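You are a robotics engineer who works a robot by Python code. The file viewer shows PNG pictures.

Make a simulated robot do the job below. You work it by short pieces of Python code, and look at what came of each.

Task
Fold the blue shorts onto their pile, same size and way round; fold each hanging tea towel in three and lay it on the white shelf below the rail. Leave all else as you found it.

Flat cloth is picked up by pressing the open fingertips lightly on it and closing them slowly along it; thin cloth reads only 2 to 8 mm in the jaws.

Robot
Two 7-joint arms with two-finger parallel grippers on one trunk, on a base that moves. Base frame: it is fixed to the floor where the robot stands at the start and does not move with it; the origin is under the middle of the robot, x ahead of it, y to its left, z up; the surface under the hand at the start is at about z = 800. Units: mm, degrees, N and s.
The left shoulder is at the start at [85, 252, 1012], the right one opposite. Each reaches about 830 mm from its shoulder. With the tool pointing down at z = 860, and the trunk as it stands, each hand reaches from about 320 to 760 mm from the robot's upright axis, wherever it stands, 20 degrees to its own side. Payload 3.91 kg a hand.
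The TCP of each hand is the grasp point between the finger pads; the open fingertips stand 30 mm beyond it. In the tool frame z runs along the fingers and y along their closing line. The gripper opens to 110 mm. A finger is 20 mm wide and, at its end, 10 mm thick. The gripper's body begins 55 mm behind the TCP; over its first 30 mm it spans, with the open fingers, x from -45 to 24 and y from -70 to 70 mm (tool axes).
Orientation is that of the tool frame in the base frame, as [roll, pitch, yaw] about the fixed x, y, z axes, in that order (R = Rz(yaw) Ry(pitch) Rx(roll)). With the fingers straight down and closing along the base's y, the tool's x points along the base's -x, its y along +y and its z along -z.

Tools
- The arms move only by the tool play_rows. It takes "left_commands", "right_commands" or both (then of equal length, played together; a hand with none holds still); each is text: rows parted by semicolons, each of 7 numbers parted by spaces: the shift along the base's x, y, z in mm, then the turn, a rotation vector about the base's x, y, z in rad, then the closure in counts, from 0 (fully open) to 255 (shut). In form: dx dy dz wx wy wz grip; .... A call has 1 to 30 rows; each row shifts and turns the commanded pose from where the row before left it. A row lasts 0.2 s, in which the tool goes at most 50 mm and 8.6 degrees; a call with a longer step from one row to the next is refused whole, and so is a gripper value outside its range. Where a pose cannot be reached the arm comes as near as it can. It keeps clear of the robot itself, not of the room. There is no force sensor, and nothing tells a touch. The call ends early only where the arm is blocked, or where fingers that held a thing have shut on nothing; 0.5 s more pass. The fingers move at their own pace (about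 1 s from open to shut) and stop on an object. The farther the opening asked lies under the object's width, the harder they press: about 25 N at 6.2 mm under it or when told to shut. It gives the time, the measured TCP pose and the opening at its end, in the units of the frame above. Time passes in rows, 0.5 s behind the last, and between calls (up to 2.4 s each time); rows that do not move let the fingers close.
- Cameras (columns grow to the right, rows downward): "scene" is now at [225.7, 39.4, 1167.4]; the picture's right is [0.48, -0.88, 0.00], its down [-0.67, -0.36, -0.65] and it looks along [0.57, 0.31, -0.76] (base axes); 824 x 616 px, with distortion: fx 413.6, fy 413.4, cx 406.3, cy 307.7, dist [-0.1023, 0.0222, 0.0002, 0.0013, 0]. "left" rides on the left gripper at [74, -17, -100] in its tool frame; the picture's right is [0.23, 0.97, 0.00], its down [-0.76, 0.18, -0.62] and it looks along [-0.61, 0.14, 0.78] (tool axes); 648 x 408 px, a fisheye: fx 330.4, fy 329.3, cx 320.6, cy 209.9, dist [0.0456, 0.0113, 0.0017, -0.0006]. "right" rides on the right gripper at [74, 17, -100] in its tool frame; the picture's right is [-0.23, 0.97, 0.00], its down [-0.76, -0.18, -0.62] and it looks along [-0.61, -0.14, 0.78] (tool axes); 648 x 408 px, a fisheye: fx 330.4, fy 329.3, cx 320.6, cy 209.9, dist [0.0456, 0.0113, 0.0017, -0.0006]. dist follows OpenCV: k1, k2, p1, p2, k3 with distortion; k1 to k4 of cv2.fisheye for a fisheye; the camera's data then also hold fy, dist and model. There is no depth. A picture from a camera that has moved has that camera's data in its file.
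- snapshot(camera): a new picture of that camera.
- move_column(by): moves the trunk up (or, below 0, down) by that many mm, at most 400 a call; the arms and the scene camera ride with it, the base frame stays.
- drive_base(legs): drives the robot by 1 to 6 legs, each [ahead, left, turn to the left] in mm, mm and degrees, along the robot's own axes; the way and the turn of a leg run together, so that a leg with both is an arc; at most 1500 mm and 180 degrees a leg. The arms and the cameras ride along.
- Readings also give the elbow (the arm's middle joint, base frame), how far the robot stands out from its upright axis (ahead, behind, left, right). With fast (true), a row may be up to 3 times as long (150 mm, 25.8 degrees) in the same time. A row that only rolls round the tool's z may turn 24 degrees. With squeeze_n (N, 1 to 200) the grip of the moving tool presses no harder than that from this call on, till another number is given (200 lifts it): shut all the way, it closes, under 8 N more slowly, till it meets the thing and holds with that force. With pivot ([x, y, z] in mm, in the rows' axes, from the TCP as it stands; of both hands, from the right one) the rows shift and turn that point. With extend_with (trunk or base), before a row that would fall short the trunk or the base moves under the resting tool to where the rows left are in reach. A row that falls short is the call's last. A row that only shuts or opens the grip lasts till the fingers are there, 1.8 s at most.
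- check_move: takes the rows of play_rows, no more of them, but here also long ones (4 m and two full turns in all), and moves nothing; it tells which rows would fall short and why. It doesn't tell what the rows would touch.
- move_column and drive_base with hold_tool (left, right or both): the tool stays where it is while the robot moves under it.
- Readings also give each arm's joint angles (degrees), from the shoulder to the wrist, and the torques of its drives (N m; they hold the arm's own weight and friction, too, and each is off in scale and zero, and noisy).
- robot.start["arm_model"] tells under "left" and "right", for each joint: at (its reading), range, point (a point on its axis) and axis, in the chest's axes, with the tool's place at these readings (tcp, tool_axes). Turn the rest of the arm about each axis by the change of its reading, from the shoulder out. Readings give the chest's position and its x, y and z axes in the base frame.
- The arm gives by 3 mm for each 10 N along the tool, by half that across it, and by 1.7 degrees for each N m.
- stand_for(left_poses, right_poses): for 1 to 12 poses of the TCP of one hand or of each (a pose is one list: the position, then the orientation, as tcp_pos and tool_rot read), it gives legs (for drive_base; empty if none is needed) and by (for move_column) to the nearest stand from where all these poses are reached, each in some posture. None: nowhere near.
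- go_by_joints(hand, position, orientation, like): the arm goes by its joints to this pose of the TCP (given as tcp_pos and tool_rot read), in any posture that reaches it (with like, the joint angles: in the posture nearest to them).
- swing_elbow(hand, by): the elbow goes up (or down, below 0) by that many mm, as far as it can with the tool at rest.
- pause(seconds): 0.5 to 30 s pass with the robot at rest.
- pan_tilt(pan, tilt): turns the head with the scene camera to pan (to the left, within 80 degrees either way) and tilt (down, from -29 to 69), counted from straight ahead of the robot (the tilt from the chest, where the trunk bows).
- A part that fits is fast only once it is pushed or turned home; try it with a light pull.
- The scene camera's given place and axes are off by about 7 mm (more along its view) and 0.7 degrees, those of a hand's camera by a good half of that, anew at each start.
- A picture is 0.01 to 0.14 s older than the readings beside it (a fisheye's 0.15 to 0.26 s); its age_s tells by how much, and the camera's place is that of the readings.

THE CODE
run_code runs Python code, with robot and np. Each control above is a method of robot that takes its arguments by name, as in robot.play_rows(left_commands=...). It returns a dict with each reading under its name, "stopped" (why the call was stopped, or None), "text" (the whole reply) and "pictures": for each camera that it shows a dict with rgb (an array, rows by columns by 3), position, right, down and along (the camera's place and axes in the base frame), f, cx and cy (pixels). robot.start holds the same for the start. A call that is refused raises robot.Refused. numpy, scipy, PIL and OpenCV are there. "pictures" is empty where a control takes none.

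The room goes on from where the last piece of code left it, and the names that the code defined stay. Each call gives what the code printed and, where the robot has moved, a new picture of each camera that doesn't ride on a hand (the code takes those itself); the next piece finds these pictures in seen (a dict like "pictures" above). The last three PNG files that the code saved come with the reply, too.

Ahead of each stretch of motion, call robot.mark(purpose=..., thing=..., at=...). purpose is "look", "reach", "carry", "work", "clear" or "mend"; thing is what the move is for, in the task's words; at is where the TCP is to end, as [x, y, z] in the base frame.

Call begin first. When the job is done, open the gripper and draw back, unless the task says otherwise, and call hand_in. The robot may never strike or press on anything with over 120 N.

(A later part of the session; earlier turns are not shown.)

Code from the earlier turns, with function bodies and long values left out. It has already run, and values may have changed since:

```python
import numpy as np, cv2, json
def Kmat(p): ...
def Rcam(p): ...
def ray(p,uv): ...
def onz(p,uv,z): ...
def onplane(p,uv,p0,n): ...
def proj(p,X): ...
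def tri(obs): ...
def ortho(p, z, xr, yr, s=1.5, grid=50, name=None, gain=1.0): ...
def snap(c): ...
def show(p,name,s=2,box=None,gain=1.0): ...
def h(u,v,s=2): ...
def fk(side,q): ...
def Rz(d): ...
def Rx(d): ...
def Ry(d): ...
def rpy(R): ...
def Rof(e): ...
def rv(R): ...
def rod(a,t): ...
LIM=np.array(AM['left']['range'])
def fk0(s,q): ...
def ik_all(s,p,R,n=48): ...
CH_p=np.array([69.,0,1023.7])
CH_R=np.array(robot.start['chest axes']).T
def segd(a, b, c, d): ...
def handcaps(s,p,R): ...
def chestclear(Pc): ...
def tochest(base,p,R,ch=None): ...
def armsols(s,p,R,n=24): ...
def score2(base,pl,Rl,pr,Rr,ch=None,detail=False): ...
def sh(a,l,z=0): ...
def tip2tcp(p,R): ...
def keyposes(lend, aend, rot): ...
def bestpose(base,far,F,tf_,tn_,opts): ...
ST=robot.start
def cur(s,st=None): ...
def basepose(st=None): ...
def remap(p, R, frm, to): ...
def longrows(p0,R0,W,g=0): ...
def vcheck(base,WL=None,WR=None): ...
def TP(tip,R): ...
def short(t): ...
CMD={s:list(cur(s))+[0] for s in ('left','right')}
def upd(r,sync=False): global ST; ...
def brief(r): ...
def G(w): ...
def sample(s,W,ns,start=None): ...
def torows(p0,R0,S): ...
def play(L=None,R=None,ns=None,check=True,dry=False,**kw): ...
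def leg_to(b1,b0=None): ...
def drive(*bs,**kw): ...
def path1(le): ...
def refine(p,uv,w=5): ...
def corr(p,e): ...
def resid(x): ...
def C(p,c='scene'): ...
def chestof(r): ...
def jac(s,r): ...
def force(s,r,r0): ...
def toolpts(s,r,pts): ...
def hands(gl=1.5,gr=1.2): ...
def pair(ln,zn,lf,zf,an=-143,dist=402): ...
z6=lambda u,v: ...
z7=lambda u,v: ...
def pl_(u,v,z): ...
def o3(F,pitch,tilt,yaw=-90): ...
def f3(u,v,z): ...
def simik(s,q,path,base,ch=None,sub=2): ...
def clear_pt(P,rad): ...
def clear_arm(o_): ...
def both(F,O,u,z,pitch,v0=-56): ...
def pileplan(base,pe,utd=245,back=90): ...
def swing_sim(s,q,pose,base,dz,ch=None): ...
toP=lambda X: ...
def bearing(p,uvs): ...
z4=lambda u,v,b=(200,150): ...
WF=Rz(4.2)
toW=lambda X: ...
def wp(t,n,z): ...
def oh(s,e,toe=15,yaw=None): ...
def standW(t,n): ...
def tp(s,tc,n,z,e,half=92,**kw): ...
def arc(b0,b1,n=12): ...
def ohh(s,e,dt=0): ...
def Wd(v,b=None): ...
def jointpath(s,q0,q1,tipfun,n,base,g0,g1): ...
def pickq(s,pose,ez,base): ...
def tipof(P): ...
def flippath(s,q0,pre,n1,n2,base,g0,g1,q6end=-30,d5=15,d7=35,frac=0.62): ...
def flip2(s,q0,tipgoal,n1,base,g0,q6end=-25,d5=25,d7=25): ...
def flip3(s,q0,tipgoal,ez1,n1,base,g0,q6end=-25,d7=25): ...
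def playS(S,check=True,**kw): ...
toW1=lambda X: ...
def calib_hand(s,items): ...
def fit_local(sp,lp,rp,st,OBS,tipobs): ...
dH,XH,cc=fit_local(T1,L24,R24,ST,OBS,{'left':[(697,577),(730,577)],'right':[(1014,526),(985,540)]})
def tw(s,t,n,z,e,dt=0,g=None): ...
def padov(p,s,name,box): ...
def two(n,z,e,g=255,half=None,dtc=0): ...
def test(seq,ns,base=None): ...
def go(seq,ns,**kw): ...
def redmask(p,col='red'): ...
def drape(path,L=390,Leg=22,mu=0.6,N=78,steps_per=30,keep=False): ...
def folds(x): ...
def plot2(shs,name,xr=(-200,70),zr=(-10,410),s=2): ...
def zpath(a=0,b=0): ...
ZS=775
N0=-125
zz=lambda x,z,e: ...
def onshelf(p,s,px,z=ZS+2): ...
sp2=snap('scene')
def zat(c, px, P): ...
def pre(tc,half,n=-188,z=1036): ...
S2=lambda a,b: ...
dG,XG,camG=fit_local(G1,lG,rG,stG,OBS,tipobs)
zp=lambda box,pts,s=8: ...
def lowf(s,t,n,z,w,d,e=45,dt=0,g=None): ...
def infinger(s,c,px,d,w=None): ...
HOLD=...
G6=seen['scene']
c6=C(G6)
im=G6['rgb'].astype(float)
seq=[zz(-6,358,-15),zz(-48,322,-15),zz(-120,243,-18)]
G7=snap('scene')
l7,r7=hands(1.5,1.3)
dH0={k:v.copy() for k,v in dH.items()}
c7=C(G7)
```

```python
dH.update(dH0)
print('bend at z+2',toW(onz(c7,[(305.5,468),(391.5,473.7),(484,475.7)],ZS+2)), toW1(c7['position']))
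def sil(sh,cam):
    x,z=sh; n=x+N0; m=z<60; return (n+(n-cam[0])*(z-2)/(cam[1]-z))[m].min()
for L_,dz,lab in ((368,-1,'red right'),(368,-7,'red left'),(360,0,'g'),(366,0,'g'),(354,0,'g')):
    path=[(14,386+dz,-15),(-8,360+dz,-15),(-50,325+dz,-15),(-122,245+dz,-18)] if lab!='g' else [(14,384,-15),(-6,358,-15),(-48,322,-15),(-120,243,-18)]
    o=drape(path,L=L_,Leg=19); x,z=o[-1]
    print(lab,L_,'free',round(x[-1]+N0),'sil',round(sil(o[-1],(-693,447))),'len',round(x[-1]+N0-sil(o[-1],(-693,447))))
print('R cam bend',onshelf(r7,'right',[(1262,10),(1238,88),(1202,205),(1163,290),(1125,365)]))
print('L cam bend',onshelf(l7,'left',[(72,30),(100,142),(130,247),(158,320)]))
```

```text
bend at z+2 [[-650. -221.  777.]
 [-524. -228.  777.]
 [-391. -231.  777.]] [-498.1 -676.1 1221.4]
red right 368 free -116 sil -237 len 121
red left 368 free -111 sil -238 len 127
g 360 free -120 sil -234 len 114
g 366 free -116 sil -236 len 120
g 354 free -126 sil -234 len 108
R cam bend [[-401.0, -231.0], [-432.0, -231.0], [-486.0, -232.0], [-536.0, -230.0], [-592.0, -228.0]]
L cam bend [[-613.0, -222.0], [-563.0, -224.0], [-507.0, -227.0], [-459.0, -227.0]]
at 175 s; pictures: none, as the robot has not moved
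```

```python
def simZ(L_,dz,first,rest,Leg=19):
    p=[(x,z+dz,e) for x,z,e in first]+[(n-N0,z+dz,e) for n,z,e in rest]
    o=drape(p,L=L_,Leg=Leg)
    print(L_,[ (folds(o[k][0])+N0).astype(int).tolist() for k in (len(first)+2,len(o)-1)])
fr=[(14,386,-15),(-8,360,-15),(-50,325,-15),(-122,245,-18)]
simZ(369,-1,fr,[(-244,212,-20),(-180,163,-22),(-99,128,-25),(-93,100,-28),(-146,54,-35),(-218,21,-40)])
fg=[(14,384,-15),(-6,358,-15),(-48,322,-15),(-120,243,-18)]
rest=[(-246,200,-20),(-182,154,-22),(-101,119,-25),(-94,93,-28),(-145,50,-35),(-212,19,-40)]
for L_ in (358,362,366): simZ(L_,3,fg,rest)
```

```text
369 [[-99, -240, -116], [-218, -122, -240, -116]]
358 [[-101, -241, -124], [-212, -123, -241, -124]]
362 [[-101, -241, -120], [-212, -123, -241, -120]]
366 [[-101, -242, -117], [-212, -123, -242, -118]]
at 175 s; pictures: none, as the robot has not moved
```

```python
HOLD['off']['left']=np.array([-3.,6.,10.])
seq=[(n,ZS+z,e) for n,z,e in rest[:3]]
robot.mark(purpose='work',thing='green tea towel',at=list(map(float,two(*seq[-1])[1][0])))
r=go(seq,[3,5,6])
G8=snap('scene'); show(G8,'s.png',s=3,box=(240,280,600,540)); l8,r8=hands(1.5,1.3)
```

```text
t 178.4 stopped None base [-161.6, -59.9, 94.0] chest [-167.0, 9.2, 1025.2]
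left [-330.0, 733.7, 916.2] [114.1, 5.3, 172.4] w 1.9 tip [-325.3  760.7  904. ] err [-1.  -0.4 -0.2] q [117.8, 23.2, -80.8, 70.3, 34.6, -41.9, -31.1] elbow [-544.9, 316.0, 978.0]
right [-132.4, 742.7, 905.6] [-114.5, 5.5, 16.0] w 1.9 tip [-141.1  768.6  893.2] err [-0.9  0.1  0.7] q [109.9, 18.3, -68.2, 69.5, 28.7, -46.7, -38.1] elbow [140.1, 363.9, 940.0]
["left joints allow a turn about the tool's z of: [210.0, -270.0]", "right joints allow a turn about the tool's z of: [210.0, -210.0]"]
at 179 s; pictures: scene, s.png, l.png, r.png
```

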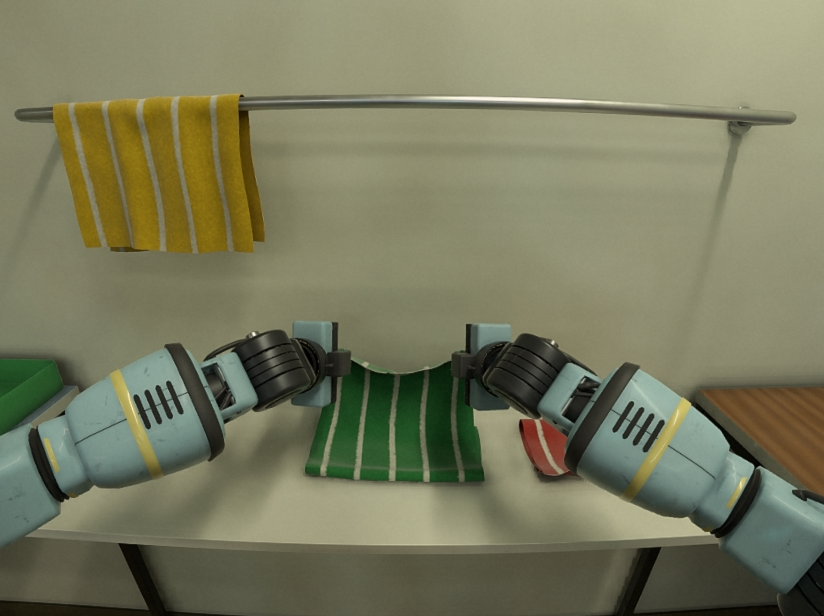

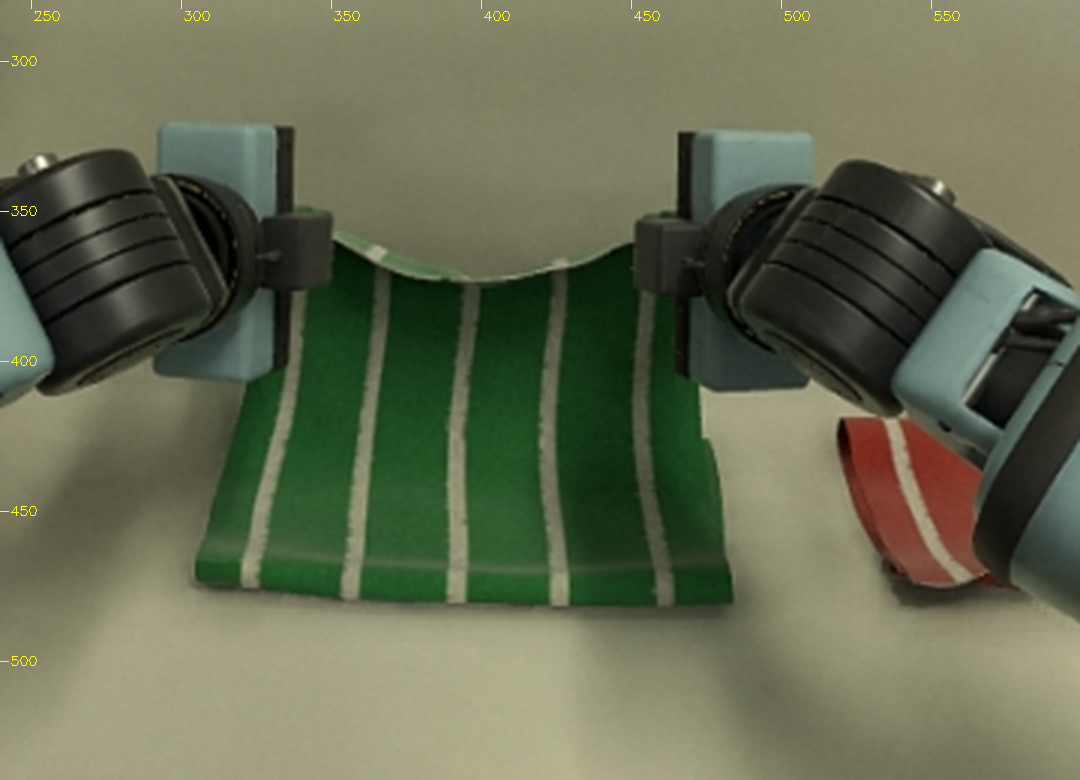

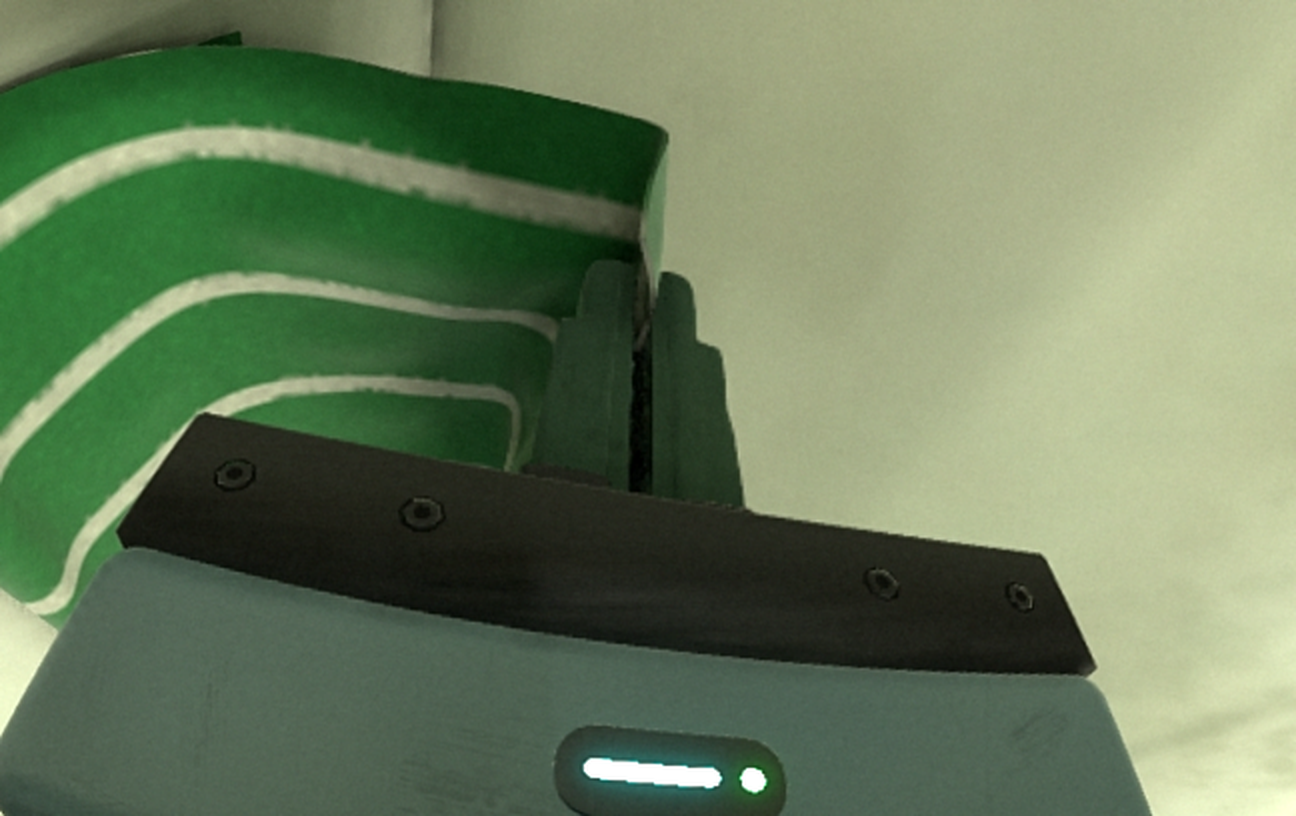

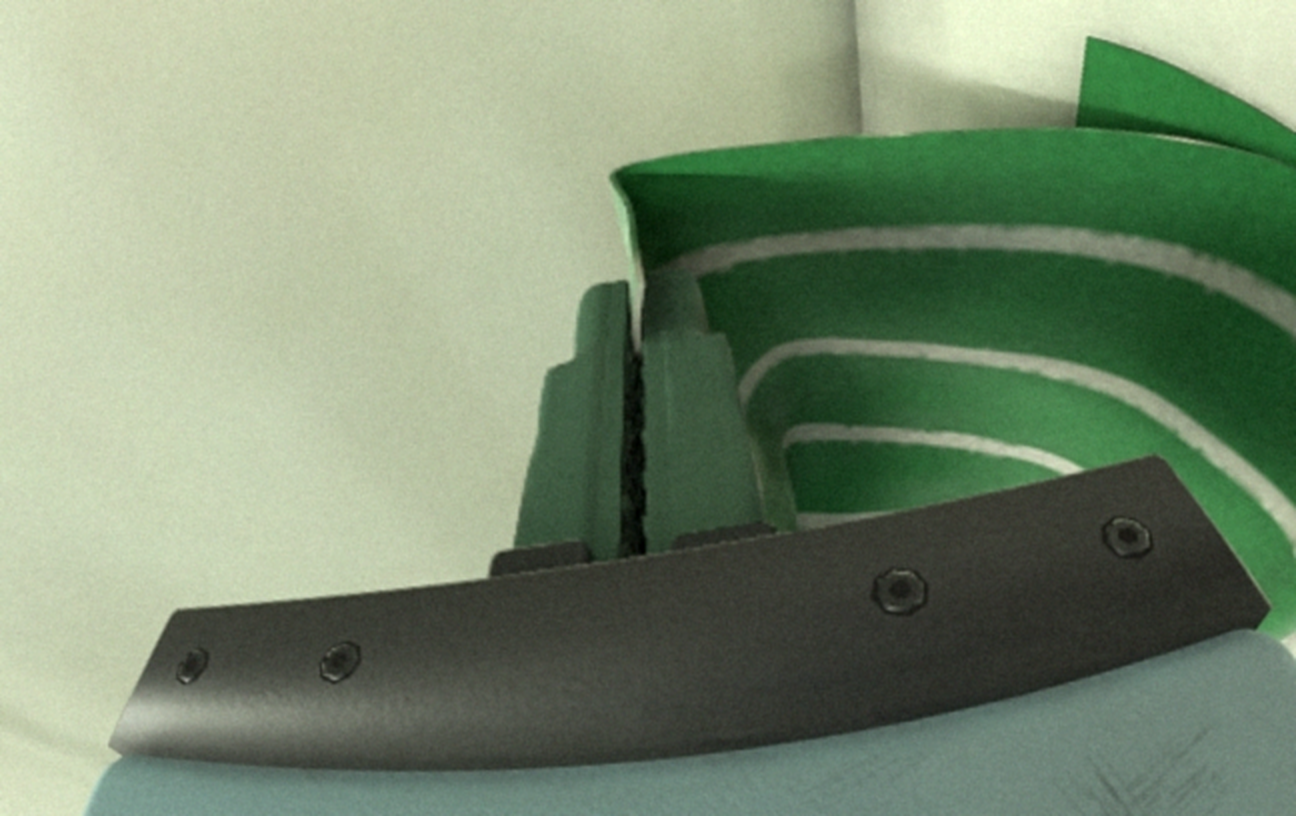

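```python
c8=C(G8)
print('fold1',toW(onz(c8,[(305,473.3),(322.5,475.3),(356,479),(391.5,480.3),(426,481),(461,481),(483.7,480.3)],ZS+5)))
print('free R scene',toW(onz(c8,[(475.5,425.5)],ZS+2)))
dH.update(dG)
print('free L',onshelf(l8,'left',[(240,32)]),'free R',onshelf(r8,'right',[(1088,37),(1077,122),(1290,130)]),'wall',onshelf(l8,'left',[(432,40)],ZS),onshelf(r8,'right',[(858,70)],ZS))
dH.update(dH0)
```

```text
fold1 [[-648. -234.  780.]
 [-622. -237.  780.]
 [-573. -242.  780.]
 [-523. -243.  780.]
 [-475. -244.  780.]
 [-426. -243.  780.]
 [-394. -242.  780.]]
free R scene [[-388. -117.  777.]]
free L [[-636.0, -114.0]] free R [[-389.0, -121.0], [-412.0, -122.0], [-389.0, -172.0]] wall [[-609.0, -34.0]] [[-428.0, -34.0]]
at 179 s; pictures: none, as the robot has not moved
```

```python
HOLD['off']['left']=np.array([-3.,9.,9.5]); HOLD['dt']={'left':1.0,'right':-3.0}
seq=[(-96,ZS+93,-28,255,None,5),(-146,ZS+50,-35,255,None,3),(-210,ZS+19,-40,255,None,0)]
robot.mark(purpose='work',thing='green tea towel',at=list(map(float,two(*seq[-1])[1][0])))
r=go(seq,[3,5,6])
G9=snap('scene'); show(G9,'s.png',s=3,box=(240,320,600,560)); l9,r9=hands(1.5,1.3)
```

```text
t 181.9 stopped None base [-161.6, -59.9, 94.0] chest [-167.0, 9.4, 1023.9]
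left [-323.1, 632.2, 822.1] [128.9, 8.9, 173.6] w 1.9 tip [-317.6  655.1  803.5] err [-1.  -0.3 -0.1] q [111.5, 32.5, -83.2, 92.0, 38.7, -53.9, -23.7] elbow [-592.0, 287.1, 947.1]
right [-125.3, 637.7, 811.4] [-129.3, 7.6, 13.2] w 1.9 tip [-133.   659.7  792.6] err [-1.  -0.2  0. ] q [101.1, 26.3, -70.2, 91.6, 30.9, -63.0, -29.1] elbow [185.8, 339.1, 896.0]
["left joints allow a turn about the tool's z of: [200.0, -260.0]", "right joints allow a turn about the tool's z of: [220.0, -210.0]"]
at 182 s; pictures: scene, s.png, l.png, r.png
```

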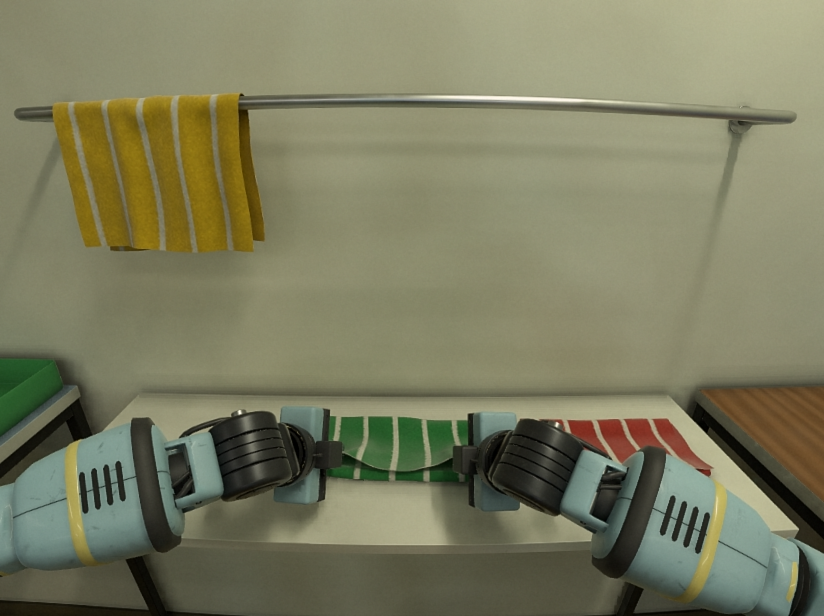

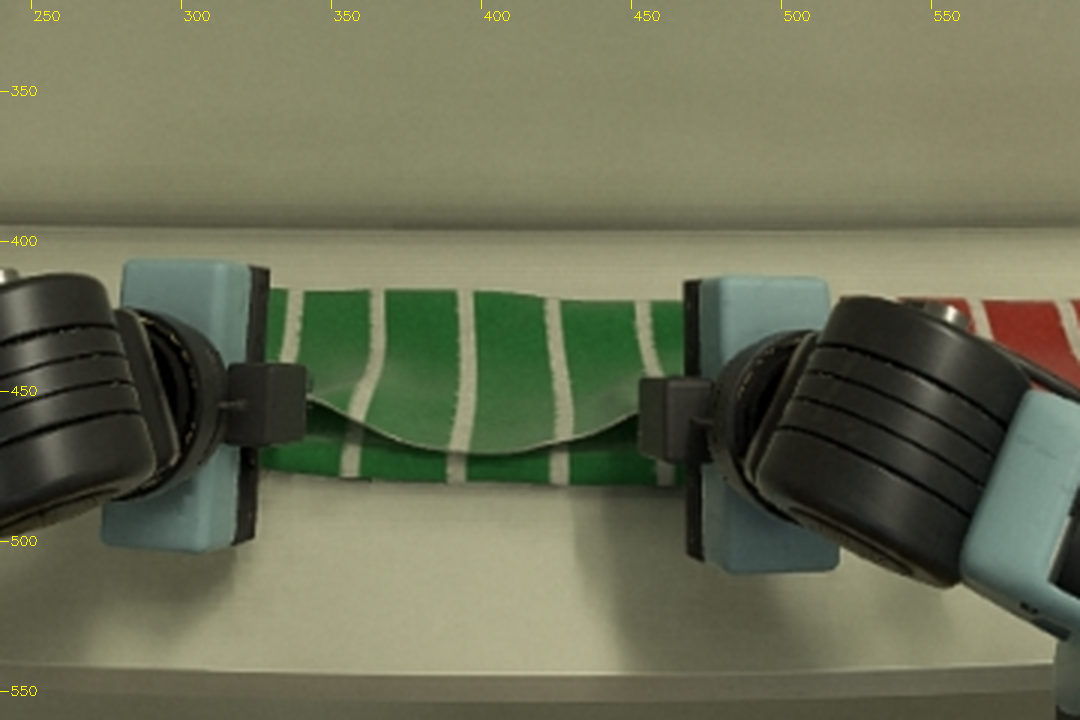

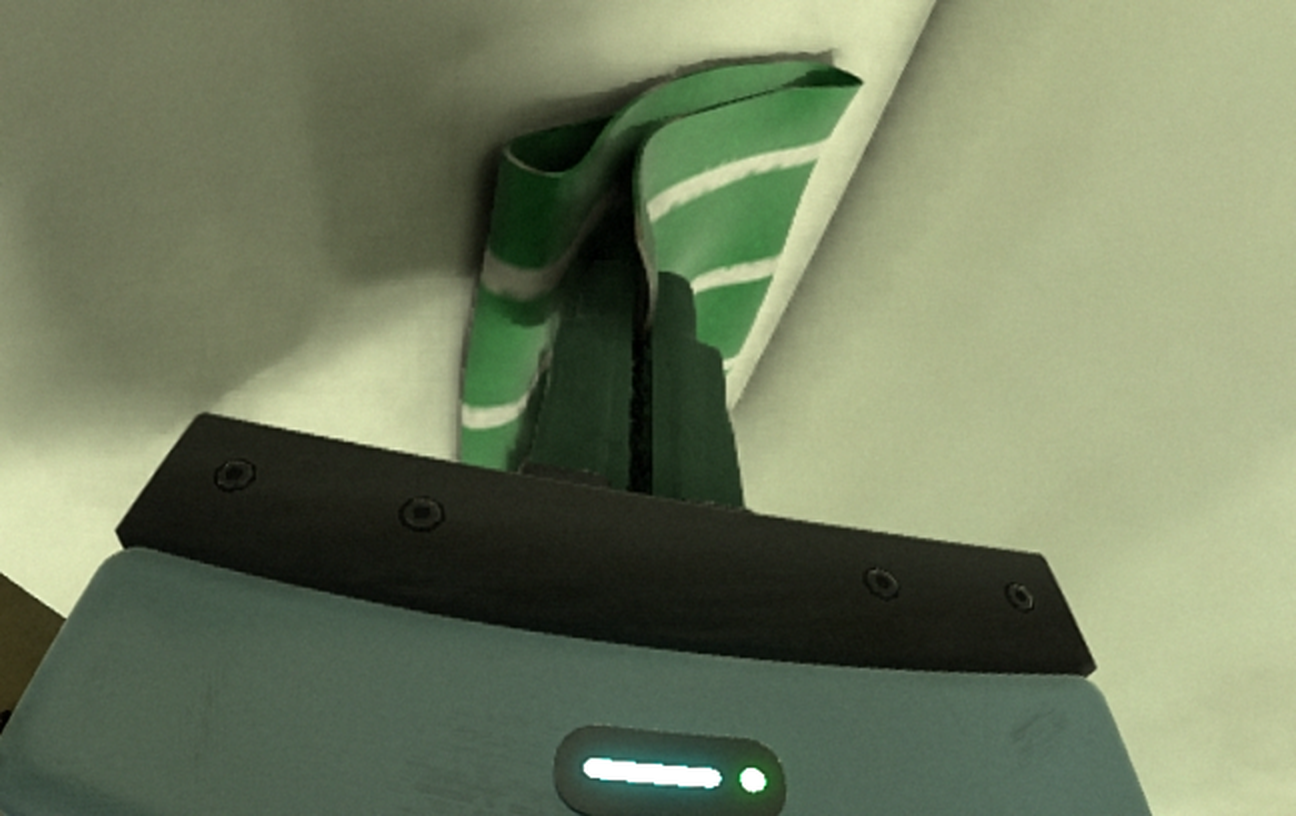

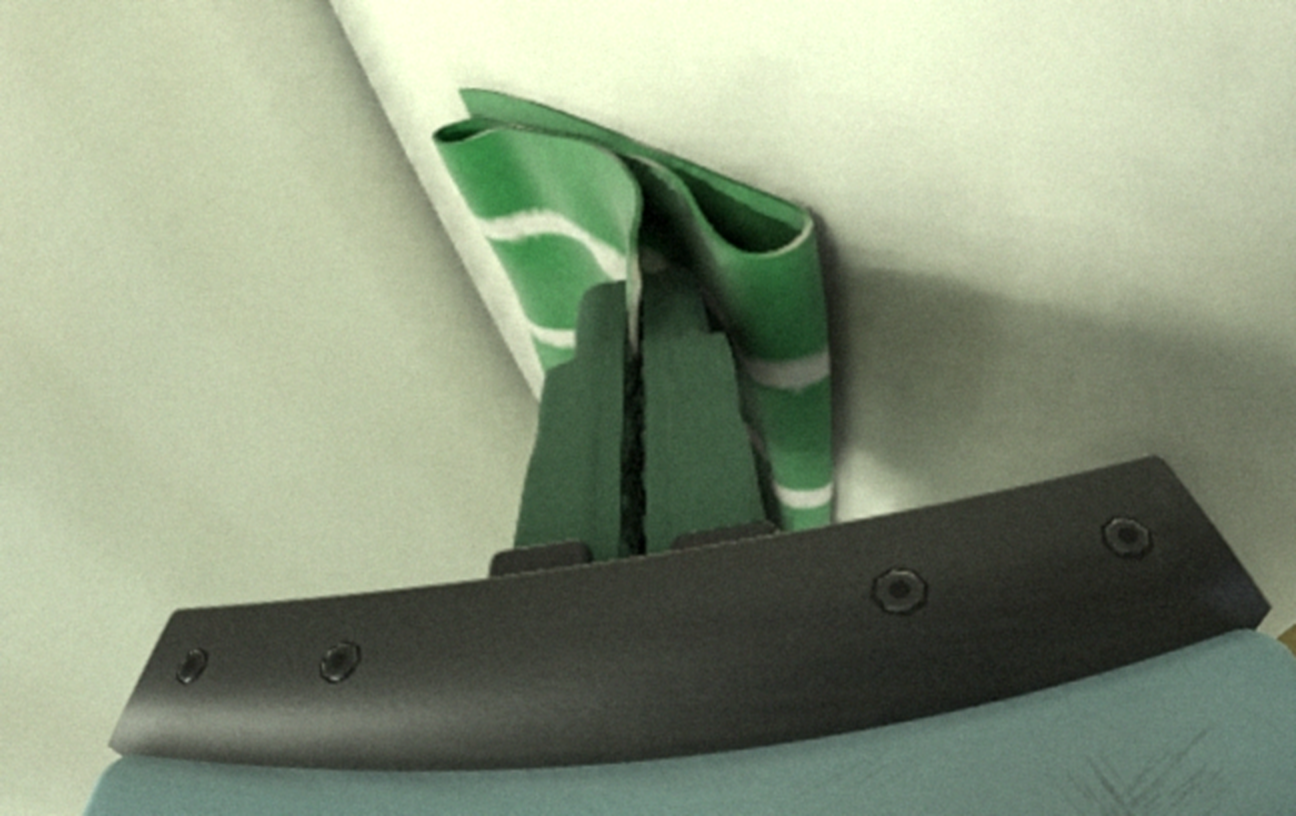

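```python
c9_=C(G9)
for z in (8,14): print(z,'hem mid',toW(onz(c9_,[(393,470.3)],ZS+z)))
dH.update(dG)
print('L cam: free corner, fold2, fold1',onshelf(l9,'left',[(830,57)],ZS+3),onshelf(l9,'left',[(862,82)],ZS+7),onshelf(l9,'left',[(503,152)],ZS+8))
print('R cam: free corner, fold2, fold1',onshelf(r9,'right',[(459,89)],ZS+2),onshelf(r9,'right',[(434,135)],ZS+7),onshelf(r9,'right',[(812,220)],ZS+8))
dH.update(dH0)
```

```text
8 hem mid [[-522. -228.  783.]]
14 hem mid [[-521. -234.  789.]]
L cam: free corner, fold2, fold1 [[-643.0, -116.0]] [[-633.0, -91.0]] [[-644.0, -242.0]]
R cam: free corner, fold2, fold1 [[-390.0, -118.0]] [[-408.0, -94.0]] [[-393.0, -248.0]]
at 182 s; pictures: none, as the robot has not moved
```

```python
a=C(l9,'left'); a['position']=a['position']+dG['left']; b=C(r9,'right'); b['position']=b['position']+dG['right']
for nm,o in (('s1',[(c9_,(337.7,416)),(a,h(822,152))]),('s2',[(c9_,(365.5,416)),(a,h(778,266))]),('s5',[(c9_,(453.7,420)),(b,h(481,228))]),('s4',[(c9_,(423.7,419)),(b,h(529,332))])):
    X=tri(o); print(nm,toW1(X[0]),np.round(X[1],1))
```

```text
s1 [-617.3 -119.5  791.8] [2.4 2.4]
s2 [-571.1 -120.5  794.5] [1.6 1.6]
s5 [-427.8 -129.   794.7] [2. 2.]
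s4 [-476.3 -125.4  793.7] [1.7 1.7]
at 182 s; pictures: none, as the robot has not moved
```

```python
robot.mark(purpose='work',thing='green tea towel',at=list(map(float,two(-219,ZS+20,-40)[1][0])))
r=go([(-219,ZS+20,-40)],[2])
g=G(24)
robot.mark(purpose='clear',thing='green tea towel',at=list(map(float,two(-295,ZS+110,-25)[1][0])))
r=go([(-216,ZS+25,-40,g),(-217,ZS+26,-40,g),(-252,ZS+46,-38,g),(-295,ZS+110,-25,G(36))],[2,1,4,4])
G10=snap('scene'); show(G10,'s.png',s=3,box=(240,320,600,560))
l10,r10=hands()
```

```text
t 182.7 stopped None base [-161.6, -59.9, 94.0] chest [-167.0, 9.4, 1023.9]
left [-321.8, 622.9, 823.3] [128.9, 8.9, 173.5] w 1.9 tip [-316.3  645.8  804.7] err [-0.4 -0.7  0.1] q [111.2, 33.3, -83.0, 94.4, 37.9, -55.0, -22.5] elbow [-596.9, 283.9, 946.0]
right [-124.4, 629.1, 813.0] [-129.3, 7.6, 13.2] w 1.9 tip [-132.1  651.1  794.2] err [-0.7  0.2  0.6] q [100.7, 27.1, -70.1, 94.0, 30.4, -64.2, -28.2] elbow [190.1, 337.2, 894.8]
["left joints allow a turn about the tool's z of: [210.0, -260.0]", "right joints allow a turn about the tool's z of: [220.0, -210.0]"]
t 185.3 stopped None base [-161.6, -59.9, 94.0] chest [-167.1, 9.4, 1024.1]
left [-317.0, 543.3, 907.0] [114.2, 6.0, 171.5] w 35.9 tip [-311.7  570.2  894.8] err [-1.5 -0.4  0.2] q [112.5, 41.5, -80.6, 120.1, 21.3, -67.6, -10.9] elbow [-636.1, 257.9, 959.1]
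right [-118.4, 548.8, 896.7] [-114.4, 5.1, 15.2] w 35.9 tip [-126.6  574.9  884.4] err [-0.6 -0.2  0.8] q [100.8, 34.1, -69.5, 119.7, 15.9, -75.9, -18.4] elbow [228.2, 323.9, 903.0]
["left joints allow a turn about the tool's z of: [220.0, -250.0]", "right joints allow a turn about the tool's z of: [190.0, -220.0]"]
at 185 s; pictures: scene, s.png, l.png, r.png
```

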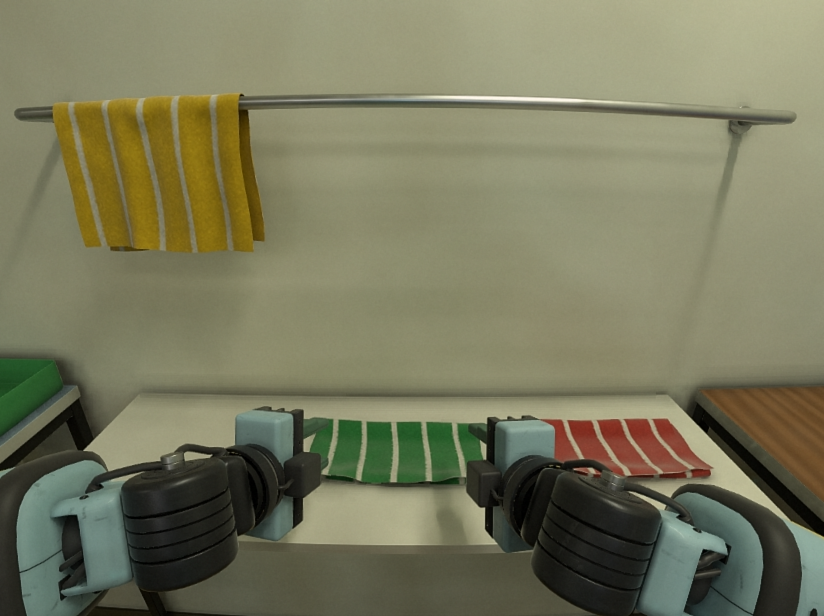

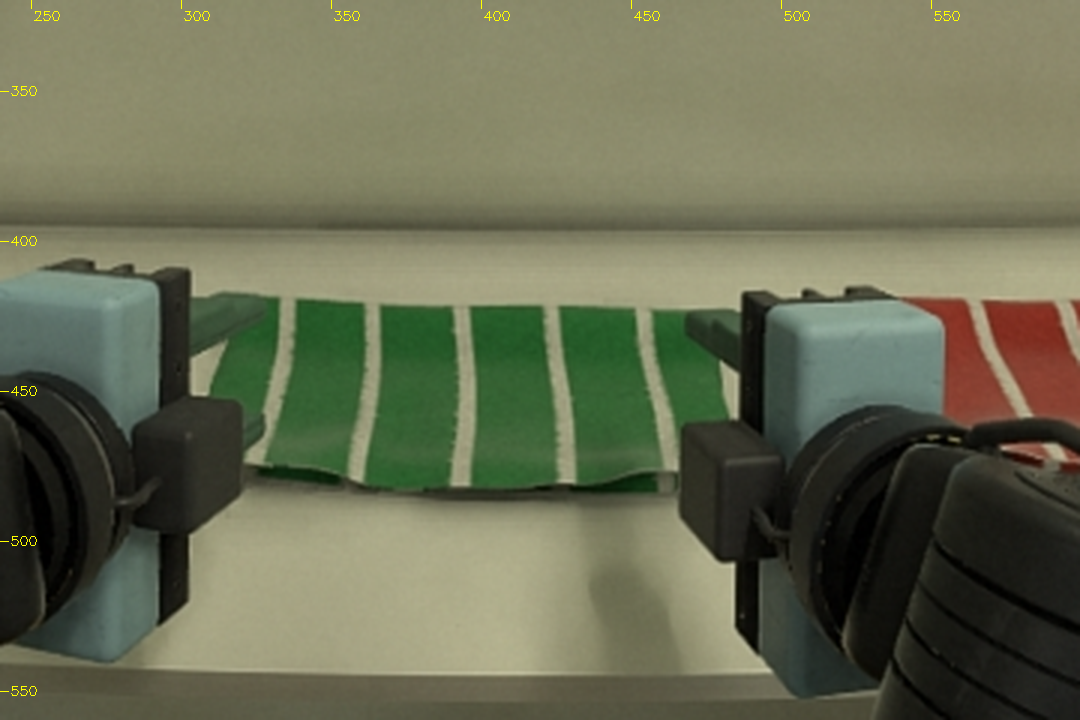

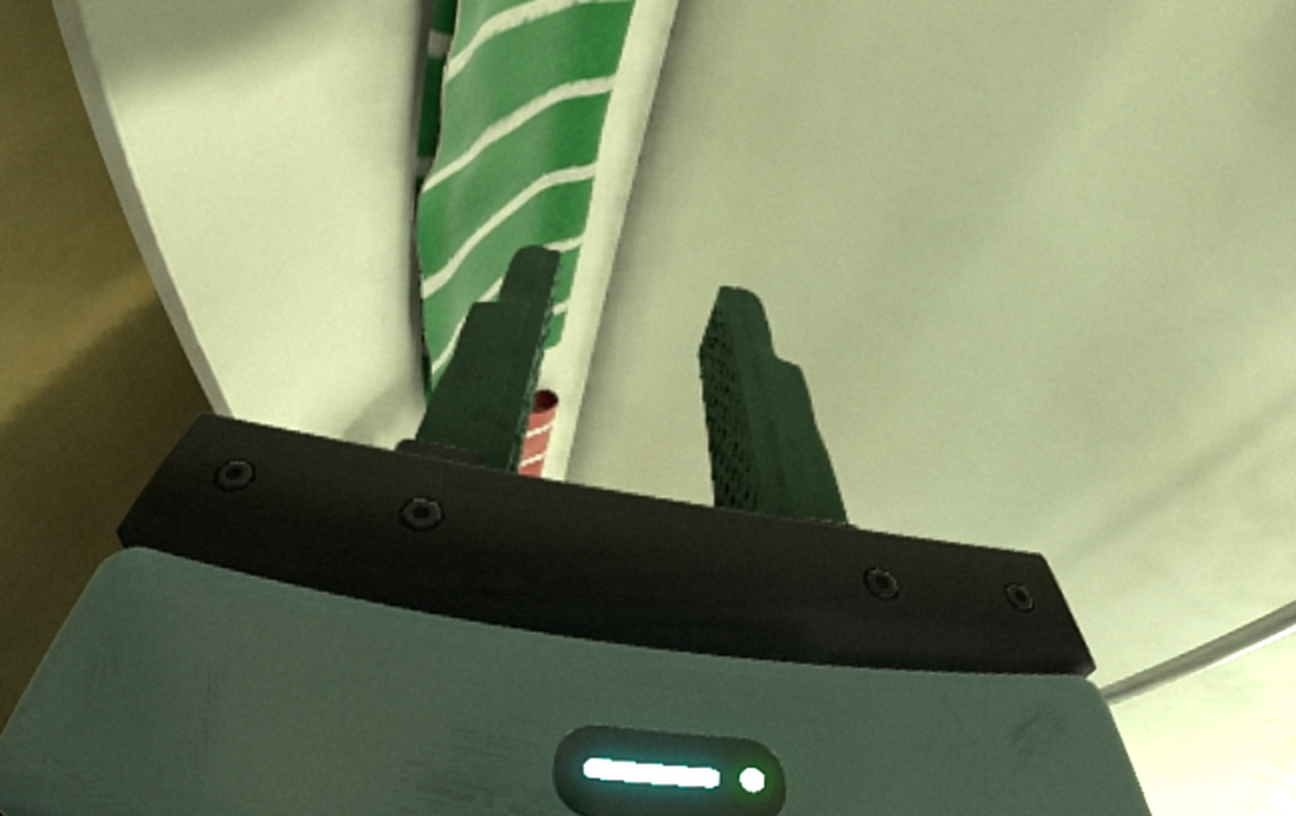

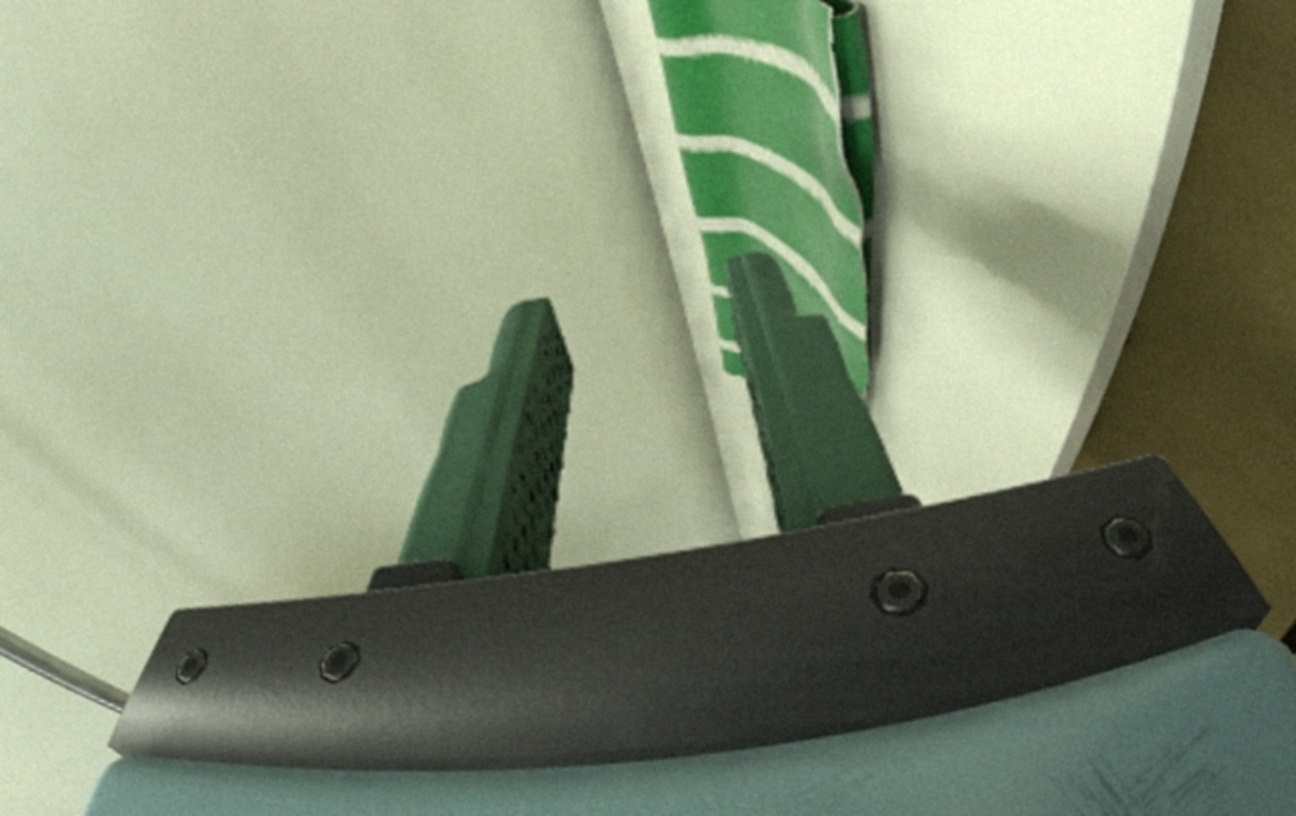

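```python
cA_=C(G10); c2_=C(sp2)
print('yellow on n=-143',toW(onplane(cA_,[(85,246.5),(253.5,250.5),(53,103),(239,94.5)],wp(0,-143,0),WF[:,1])))
print('green tray top near-wall corner',toW1(tri([(cA_,(55,359)),(c2_,(604,107))])[0]),' table corner',toW1(tri([(cA_,(78,385)),(c2_,(604.5,137))])[0]))
for nm,bot,top in (('yellow tray front',(387,157),(383,131)),('yellow tray back',(513,141),(515,120)),('green tray front',(518,141),(518,117))):
    P=onz(c2_,[bot],778)[0]; print(nm,toW1(P),zat(c2_,top,P))
def boxd(P,lo,hi): return np.linalg.norm(np.maximum(np.maximum(np.array(lo)-P,P-np.array(hi)),0))
BOX={'table':((-2700,-590,700),(-1160,-27,778)),'trays':((-1560,-575,778),(-1180,-40,845)),'shelf':((-1025,-340,755),(0,-27,775))}
def boxclear(o_):
    m={}
    for q,E,W,err,S in o_:
        for P,rad in [(E,62),((E+S)/2,55),(.25*S+.75*E,55),((E+W)/2,62),(.75*E+.25*W,62),(W,50)]:
            P=toW1(P)
            for k_,(lo,hi) in BOX.items(): m[k_]=min(m.get(k_,999),round(boxd(P,lo,hi)-rad))
    return m
H0=dict(HOLD); HOLD=dict(tc=-836,half=93,dt={'left':2.0,'right':-2.0},off={'left':np.array([-3.,4.,9.5]),'right':np.array([-1.5,0,-1.5])})
full=[(-183,1038,45),(-130,1110,45),(-200,1135,35),(-310,1185,12),(-398,1225,-13),zz(14,384,-15),zz(-120,243,-18),(-246,ZS+200,-20),(-101,ZS+119,-25),(-219,ZS+19,-40),(-295,ZS+110,-25)]
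nsf=[13,6,5,5,8,16,12,3,11,14,8]
for tb in (-700,-745,-780):
    b=standW(tb,-925); Wf=[two(*k) for k in full]
    print(tb,vcheck(b,[w[0][:2] for w in Wf],[w[1][:2] for w in Wf])[:250])
    for i,s in enumerate(('left','right')):
        st_=remap(*CMD[s][:2],basepose(),b)+(CMD[s][2],)
        x=simik(s,ST[s+'_joint angles'],sample(s,[w[i] for w in Wf],nsf,start=st_),b,sub=0); idx=np.cumsum(nsf)-1
        print(' ',s,boxclear(x),clear_arm(x)['lim'],[toW(x[j][1]).astype(int).tolist() for j in idx[[0,4,8,9,10]]])
```

```text
yellow on n=-143 [[-961. -143. 1090.]
 [-711. -143. 1082.]
 [-955. -143. 1277.]
 [-707. -143. 1275.]]
green tray top near-wall corner [-1163.8   -62.8   855.3]  table corner [-1158.5   -39.3   783.3]
yellow tray front [-1189.8  -574.4   778. ] 836.3217663887276
yellow tray back [-1195.7  -269.3   778. ] 827.4927962410153
green tray front [-1192.9  -257.6   778. ] 833.7246274757092
-700 every row is in reach
  left {'table': 54, 'trays': -1, 'shelf': 60} 14 [[-1147, -591, 904], [-1229, -686, 1118], [-1134, -559, 999], [-1188, -605, 978], [-1234, -662, 988]]
  right {'table': 427, 'trays': 437, 'shelf': 51} 2 [[-452, -524, 902], [-494, -512, 1058], [-496, -522, 919], [-453, -552, 842], [-429, -558, 834]]
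-745 every row is in reach
  left {'table': 52, 'trays': -11, 'shelf': 60} 17 [[-1170, -575, 905], [-1245, -648, 1129], [-1155, -546, 988], [-1209, -586, 963], [-1254, -629, 975]]
  right {'table': 427, 'trays': 437, 'shelf': 51} 3 [[-456, -530, 892], [-484, -510, 1069], [-494, -520, 915], [-450, -551, 849], [-423, -558, 846]]
-780 every row is in reach
  left {'table': 51, 'trays': -14, 'shelf': 61} 18 [[-1185, -562, 906], [-1251, -618, 1134], [-1168, -536, 978], [-1222, -572, 950], [-1265, -605, 961]]
  right {'table': 426, 'trays': 437, 'shelf': 51} 6 [[-462, -537, 886], [-472, -517, 1078], [-495, -521, 917], [-448, -554, 859], [-419, -563, 859]]
at 185 s; pictures: scene
```

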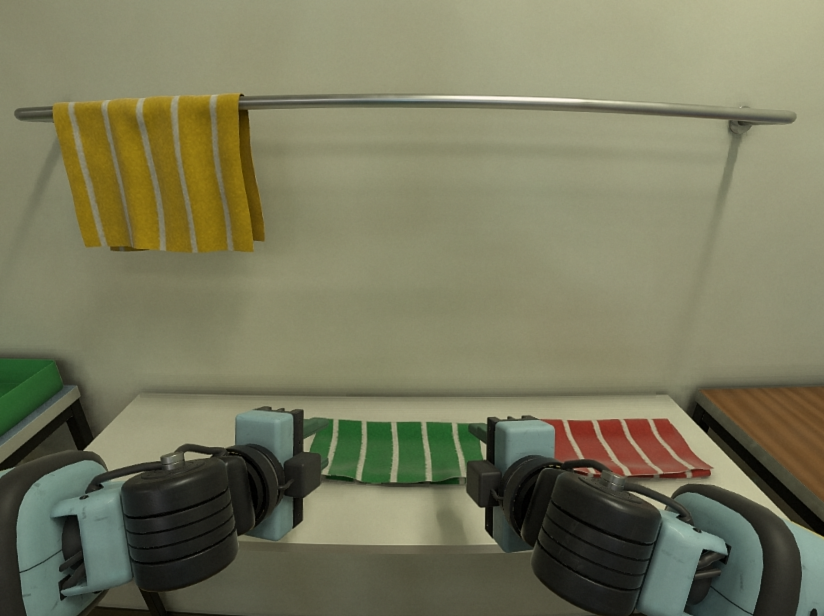

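```python
print(CH_p,np.round(CH_R,3).tolist()); print({k:ST[k] for k in ST if 'chest' in k})
for up in (60,100,140):
  for tb,hd in ((-720,100),(-750,94.2),(-750,100)):
    b=standW(tb,-925)[:2]+(hd,); Wf=[two(*k) for k in full]; ch=(CH_p+[0,0,up],CH_R)
    print(up,tb,hd)
    for i,s in enumerate(('left','right')):
        p_,R_=remap(*CMD[s][:2],basepose(),b); st_=(p_+[0,0,up],R_,CMD[s][2])
        x=simik(s,ST[s+'_joint angles'],sample(s,[w[i] for w in Wf],nsf,start=st_),b,ch=ch,sub=0); idx=np.cumsum(nsf)-1
        ca=clear_arm(x); print('  ',s,boxclear(x),ca['lim'],ca['q4'],[toW(x[j][1]).astype(int).tolist() for j in idx[[0,4,9]]])
```

```text
[  69.     0.  1023.7] [[0.818, 0.0, 0.575], [0.0, 1.0, 0.0], [-0.575, 0.0, 0.818]]
{'chest position': [-167.1, 9.4, 1024.1], 'chest axes': [[-0.056, 0.8168, -0.5742], [-0.9976, -0.0685, -0.0001], [-0.0394, 0.5728, 0.8187]]}
60 -720 100
   left {'table': 86, 'trays': 35, 'shelf': 67} 15 54 [[-1130, -597, 941], [-1250, -688, 1156], [-1180, -609, 996]]
   right {'table': 427, 'trays': 437, 'shelf': 56} -3 59 [[-448, -515, 927], [-502, -481, 1067], [-445, -552, 868]]
60 -750 94.2
   left {'table': 88, 'trays': 30, 'shelf': 67} 11 65 [[-1162, -576, 943], [-1258, -639, 1151], [-1204, -589, 984]]
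   right {'table': 427, 'trays': 437, 'shelf': 56} 2 51 [[-468, -539, 928], [-486, -506, 1068], [-457, -572, 877]]
60 -750 100
   left {'table': 83, 'trays': 27, 'shelf': 67} 15 54 [[-1144, -589, 942], [-1257, -658, 1156], [-1192, -601, 983]]
   right {'table': 427, 'trays': 437, 'shelf': 56} -3 63 [[-452, -520, 924], [-494, -481, 1075], [-443, -553, 874]]
100 -720 100
   left {'table': 113, 'trays': 60, 'shelf': 71} 11 50 [[-1118, -598, 967], [-1256, -686, 1169], [-1172, -612, 1011]]
   right {'table': 427, 'trays': 437, 'shelf': 60} -3 55 [[-459, -521, 953], [-502, -485, 1065], [-449, -566, 891]]
100 -750 94.2
   left {'table': 113, 'trays': 56, 'shelf': 71} 7 62 [[-1152, -577, 969], [-1264, -638, 1164], [-1197, -592, 1000]]
   right {'table': 427, 'trays': 437, 'shelf': 60} 2 46 [[-481, -545, 955], [-487, -509, 1066], [-463, -584, 899]]
100 -750 100
   left {'table': 110, 'trays': 53, 'shelf': 71} 11 50 [[-1132, -590, 968], [-1263, -654, 1166], [-1184, -604, 999]]
   right {'table': 427, 'trays': 437, 'shelf': 60} -2 59 [[-462, -526, 949], [-494, -483, 1073], [-449, -566, 896]]
140 -720 100
   left {'table': 138, 'trays': 85, 'shelf': 71} 7 43 [[-1101, -597, 994], [-1260, -687, 1182], [-1162, -613, 1030]]
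   right {'table': 427, 'trays': 437, 'shelf': 60} -1 48 [[-474, -528, 979], [-498, -493, 1063], [-455, -577, 918]]
140 -750 94.2
   left {'table': 132, 'trays': 81, 'shelf': 71} 3 56 [[-1137, -578, 994], [-1269, -640, 1178], [-1187, -595, 1019]]
   right {'table': 427, 'trays': 437, 'shelf': 60} 4 38 [[-499, -552, 982], [-485, -517, 1065], [-471, -595, 926]]
140 -750 100
   left {'table': 134, 'trays': 78, 'shelf': 71} 8 43 [[-1115, -591, 994], [-1267, -653, 1176], [-1174, -608, 1018]]
   right {'table': 427, 'trays': 437, 'shelf': 60} -1 53 [[-476, -532, 976], [-491, -490, 1072], [-456, -578, 922]]
at 185 s; pictures: none, as the robot has not moved
```

```python
def swing(s,q,by):
    q=np.array(q,float); p0,R0,pts,ax=fk0(s,q); ez=lambda pts:(CH_R@pts[3])[2]; z0=ez(pts)
    for k in range(1,41):
        for it in range(3):
            p,R,pts,ax=fk0(s,q); e=np.r_[(p0-p)/1000,0.25*rv(R0@R.T),(z0+by*k/40-ez(pts))/1000]
            Je=np.zeros(7); Je[:3]=(np.cross(ax[:3],pts[3]-pts[:3])@CH_R.T)[:,2]/1000
            J=np.vstack([np.cross(ax,p-pts).T/1000,0.25*ax.T,Je]); q+=np.degrees(J.T@np.linalg.solve(J@J.T+1e-6*np.eye(7),e))
    return q
print(LIM.T)
for upL,upR in ((60,0),(80,60),(100,90)):
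  for tb,hd in ((-720,94.2),(-755,94.2)):
    b=standW(tb,-925)[:2]+(hd,); Wf=[two(*k) for k in full]
    print(upL,upR,tb,hd)
    for i,s in enumerate(('left','right')):
        p_,R_=remap(*CMD[s][:2],basepose(),b); st_=(p_,R_,CMD[s][2])
        q0=swing(s,ST[s+'_joint angles'],(upL,upR)[i])
        x=simik(s,q0,sample(s,[w[i] for w in Wf],nsf,start=st_),b,sub=0); idx=np.cumsum(nsf)-1
        Q=np.array([k[0] for k in x]); mg=np.minimum(Q-LIM[:,0],LIM[:,1]-Q).min(0)
        print('  ',s,boxclear(x),mg.round(0),[toW(x[j][1]).astype(int).tolist() for j in idx[[0,4,9]]])
```

```text
[[ -66.  -23. -147.    2. -164. -115. -172.]
 [ 170.  147.  147.  144.  164.  115.  172.]]
60 0 -720 94.2
   left {'table': 96, 'trays': 39, 'shelf': 60} [ -2.  56.  39.  17.  87.  48. 117.] [[-1164, -572, 955], [-1243, -706, 1156], [-1193, -589, 1022]]
   right {'table': 427, 'trays': 437, 'shelf': 51} [ 40.  18.  69.  25.  84.   3. 119.] [[-453, -526, 897], [-490, -510, 1063], [-451, -551, 844]]
60 0 -755 94.2
   left {'table': 94, 'trays': 33, 'shelf': 60} [  1.  52.  42.  18.  90.  44. 121.] [[-1180, -559, 957], [-1257, -681, 1168], [-1210, -574, 1013]]
   right {'table': 427, 'trays': 437, 'shelf': 51} [ 38.  24.  72.  24.  83.   4. 119.] [[-458, -532, 890], [-481, -511, 1071], [-449, -552, 851]]
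80 60 -720 94.2
   left {'table': 108, 'trays': 51, 'shelf': 60} [ -8.  56.  32.  17.  90.  51. 116.] [[-1163, -568, 971], [-1243, -720, 1168], [-1188, -586, 1039]]
   right {'table': 427, 'trays': 437, 'shelf': 51} [ 29.  22.  55.  25.  96.  10. 127.] [[-450, -514, 937], [-440, -524, 1119], [-425, -529, 896]]
80 60 -755 94.2
   left {'table': 104, 'trays': 46, 'shelf': 60} [ -5.  52.  36.  18.  93.  48. 119.] [[-1178, -555, 973], [-1257, -696, 1181], [-1206, -571, 1030]]
   right {'table': 427, 'trays': 437, 'shelf': 51} [ 27.  29.  56.  24.  94.  13. 127.] [[-452, -519, 933], [-432, -534, 1128], [-426, -532, 906]]
100 90 -720 94.2
   left {'table': 115, 'trays': 63, 'shelf': 60} [-15.  55.  26.  17.  88.  49. 114.] [[-1161, -565, 987], [-1241, -734, 1180], [-1182, -583, 1057]]
   right {'table': 427, 'trays': 437, 'shelf': 51} [ 23.  24.  47.  25. 102.  15. 130.] [[-452, -510, 957], [-421, -538, 1149], [-419, -521, 924]]
100 90 -755 94.2
   left {'table': 112, 'trays': 59, 'shelf': 60} [-11.  52.  30.  18.  94.  48. 118.] [[-1175, -552, 989], [-1256, -711, 1194], [-1200, -569, 1048]]
   right {'table': 427, 'trays': 437, 'shelf': 51} [ 21.  30.  48.  24. 100.  19. 131.] [[-454, -514, 955], [-414, -552, 1157], [-421, -525, 935]]
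at 185 s; pictures: none, as the robot has not moved
```

```python
bY=standW(-740,-925)
PY=pre(-836,92,n=-183,z=1042)
robot.mark(purpose='reach',thing='yellow tea towel',at=list(map(float,PY[1][0])))
r=upd(robot.swing_elbow(hand='left',by=65)); brief(r)
r=drive(bY)
print(toW1(np.r_[basepose()[:2],0]))
Y0=snap('scene'); show(Y0,'s.png',s=4,box=(190,60,480,300))
show(G10,'a.png',s=4,box=(20,60,310,300))
```

```text
t 186.5 stopped None base [-161.6, -59.9, 94.0] chest [-167.0, 9.5, 1023.4]
left [-316.7, 543.5, 906.7] [114.2, 6.0, 171.5] w 35.9 tip [-311.4  570.4  894.5] err [-1.2 -0.2 -0.1] q [127.7, 41.6, -98.1, 120.1, 22.2, -63.0, 1.5] elbow [-636.0, 263.1, 1020.0]
right [-118.5, 548.9, 896.3] [-114.5, 5.1, 15.2] w 35.9 tip [-126.7  575.   883.9] err [-0.7 -0.1  0.4] q [100.9, 34.1, -69.5, 119.7, 16.0, -75.9, -18.5] elbow [227.8, 323.9, 901.9]
[[0.2, 238.3, 0.2]] took 2.5
t 189.0 stopped None base [-402.6, -76.0, 94.2] chest [-406.1, -7.5, 1023.7]
left [-558.2, 525.8, 906.5] [114.2, 6.1, 171.8] w 35.9 tip [-553.   552.7  894.3] err [0. 0. 0.] q [127.6, 41.6, -98.1, 120.1, 22.2, -63.0, 1.5] elbow [-876.0, 244.2, 1020.0]
right [-360.7, 532.2, 896.3] [-114.5, 5.0, 15.5] w 35.9 tip [-369.   558.2  883.9] err [0. 0. 0.] q [100.9, 34.0, -69.5, 119.7, 16.0, -76.0, -18.4] elbow [-13.1, 309.1, 901.9]
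[650.0, 320.0, 520.0, 490.0]
[-743.3 -924.     0. ]
at 189 s; pictures: scene, s.png, a.png
```

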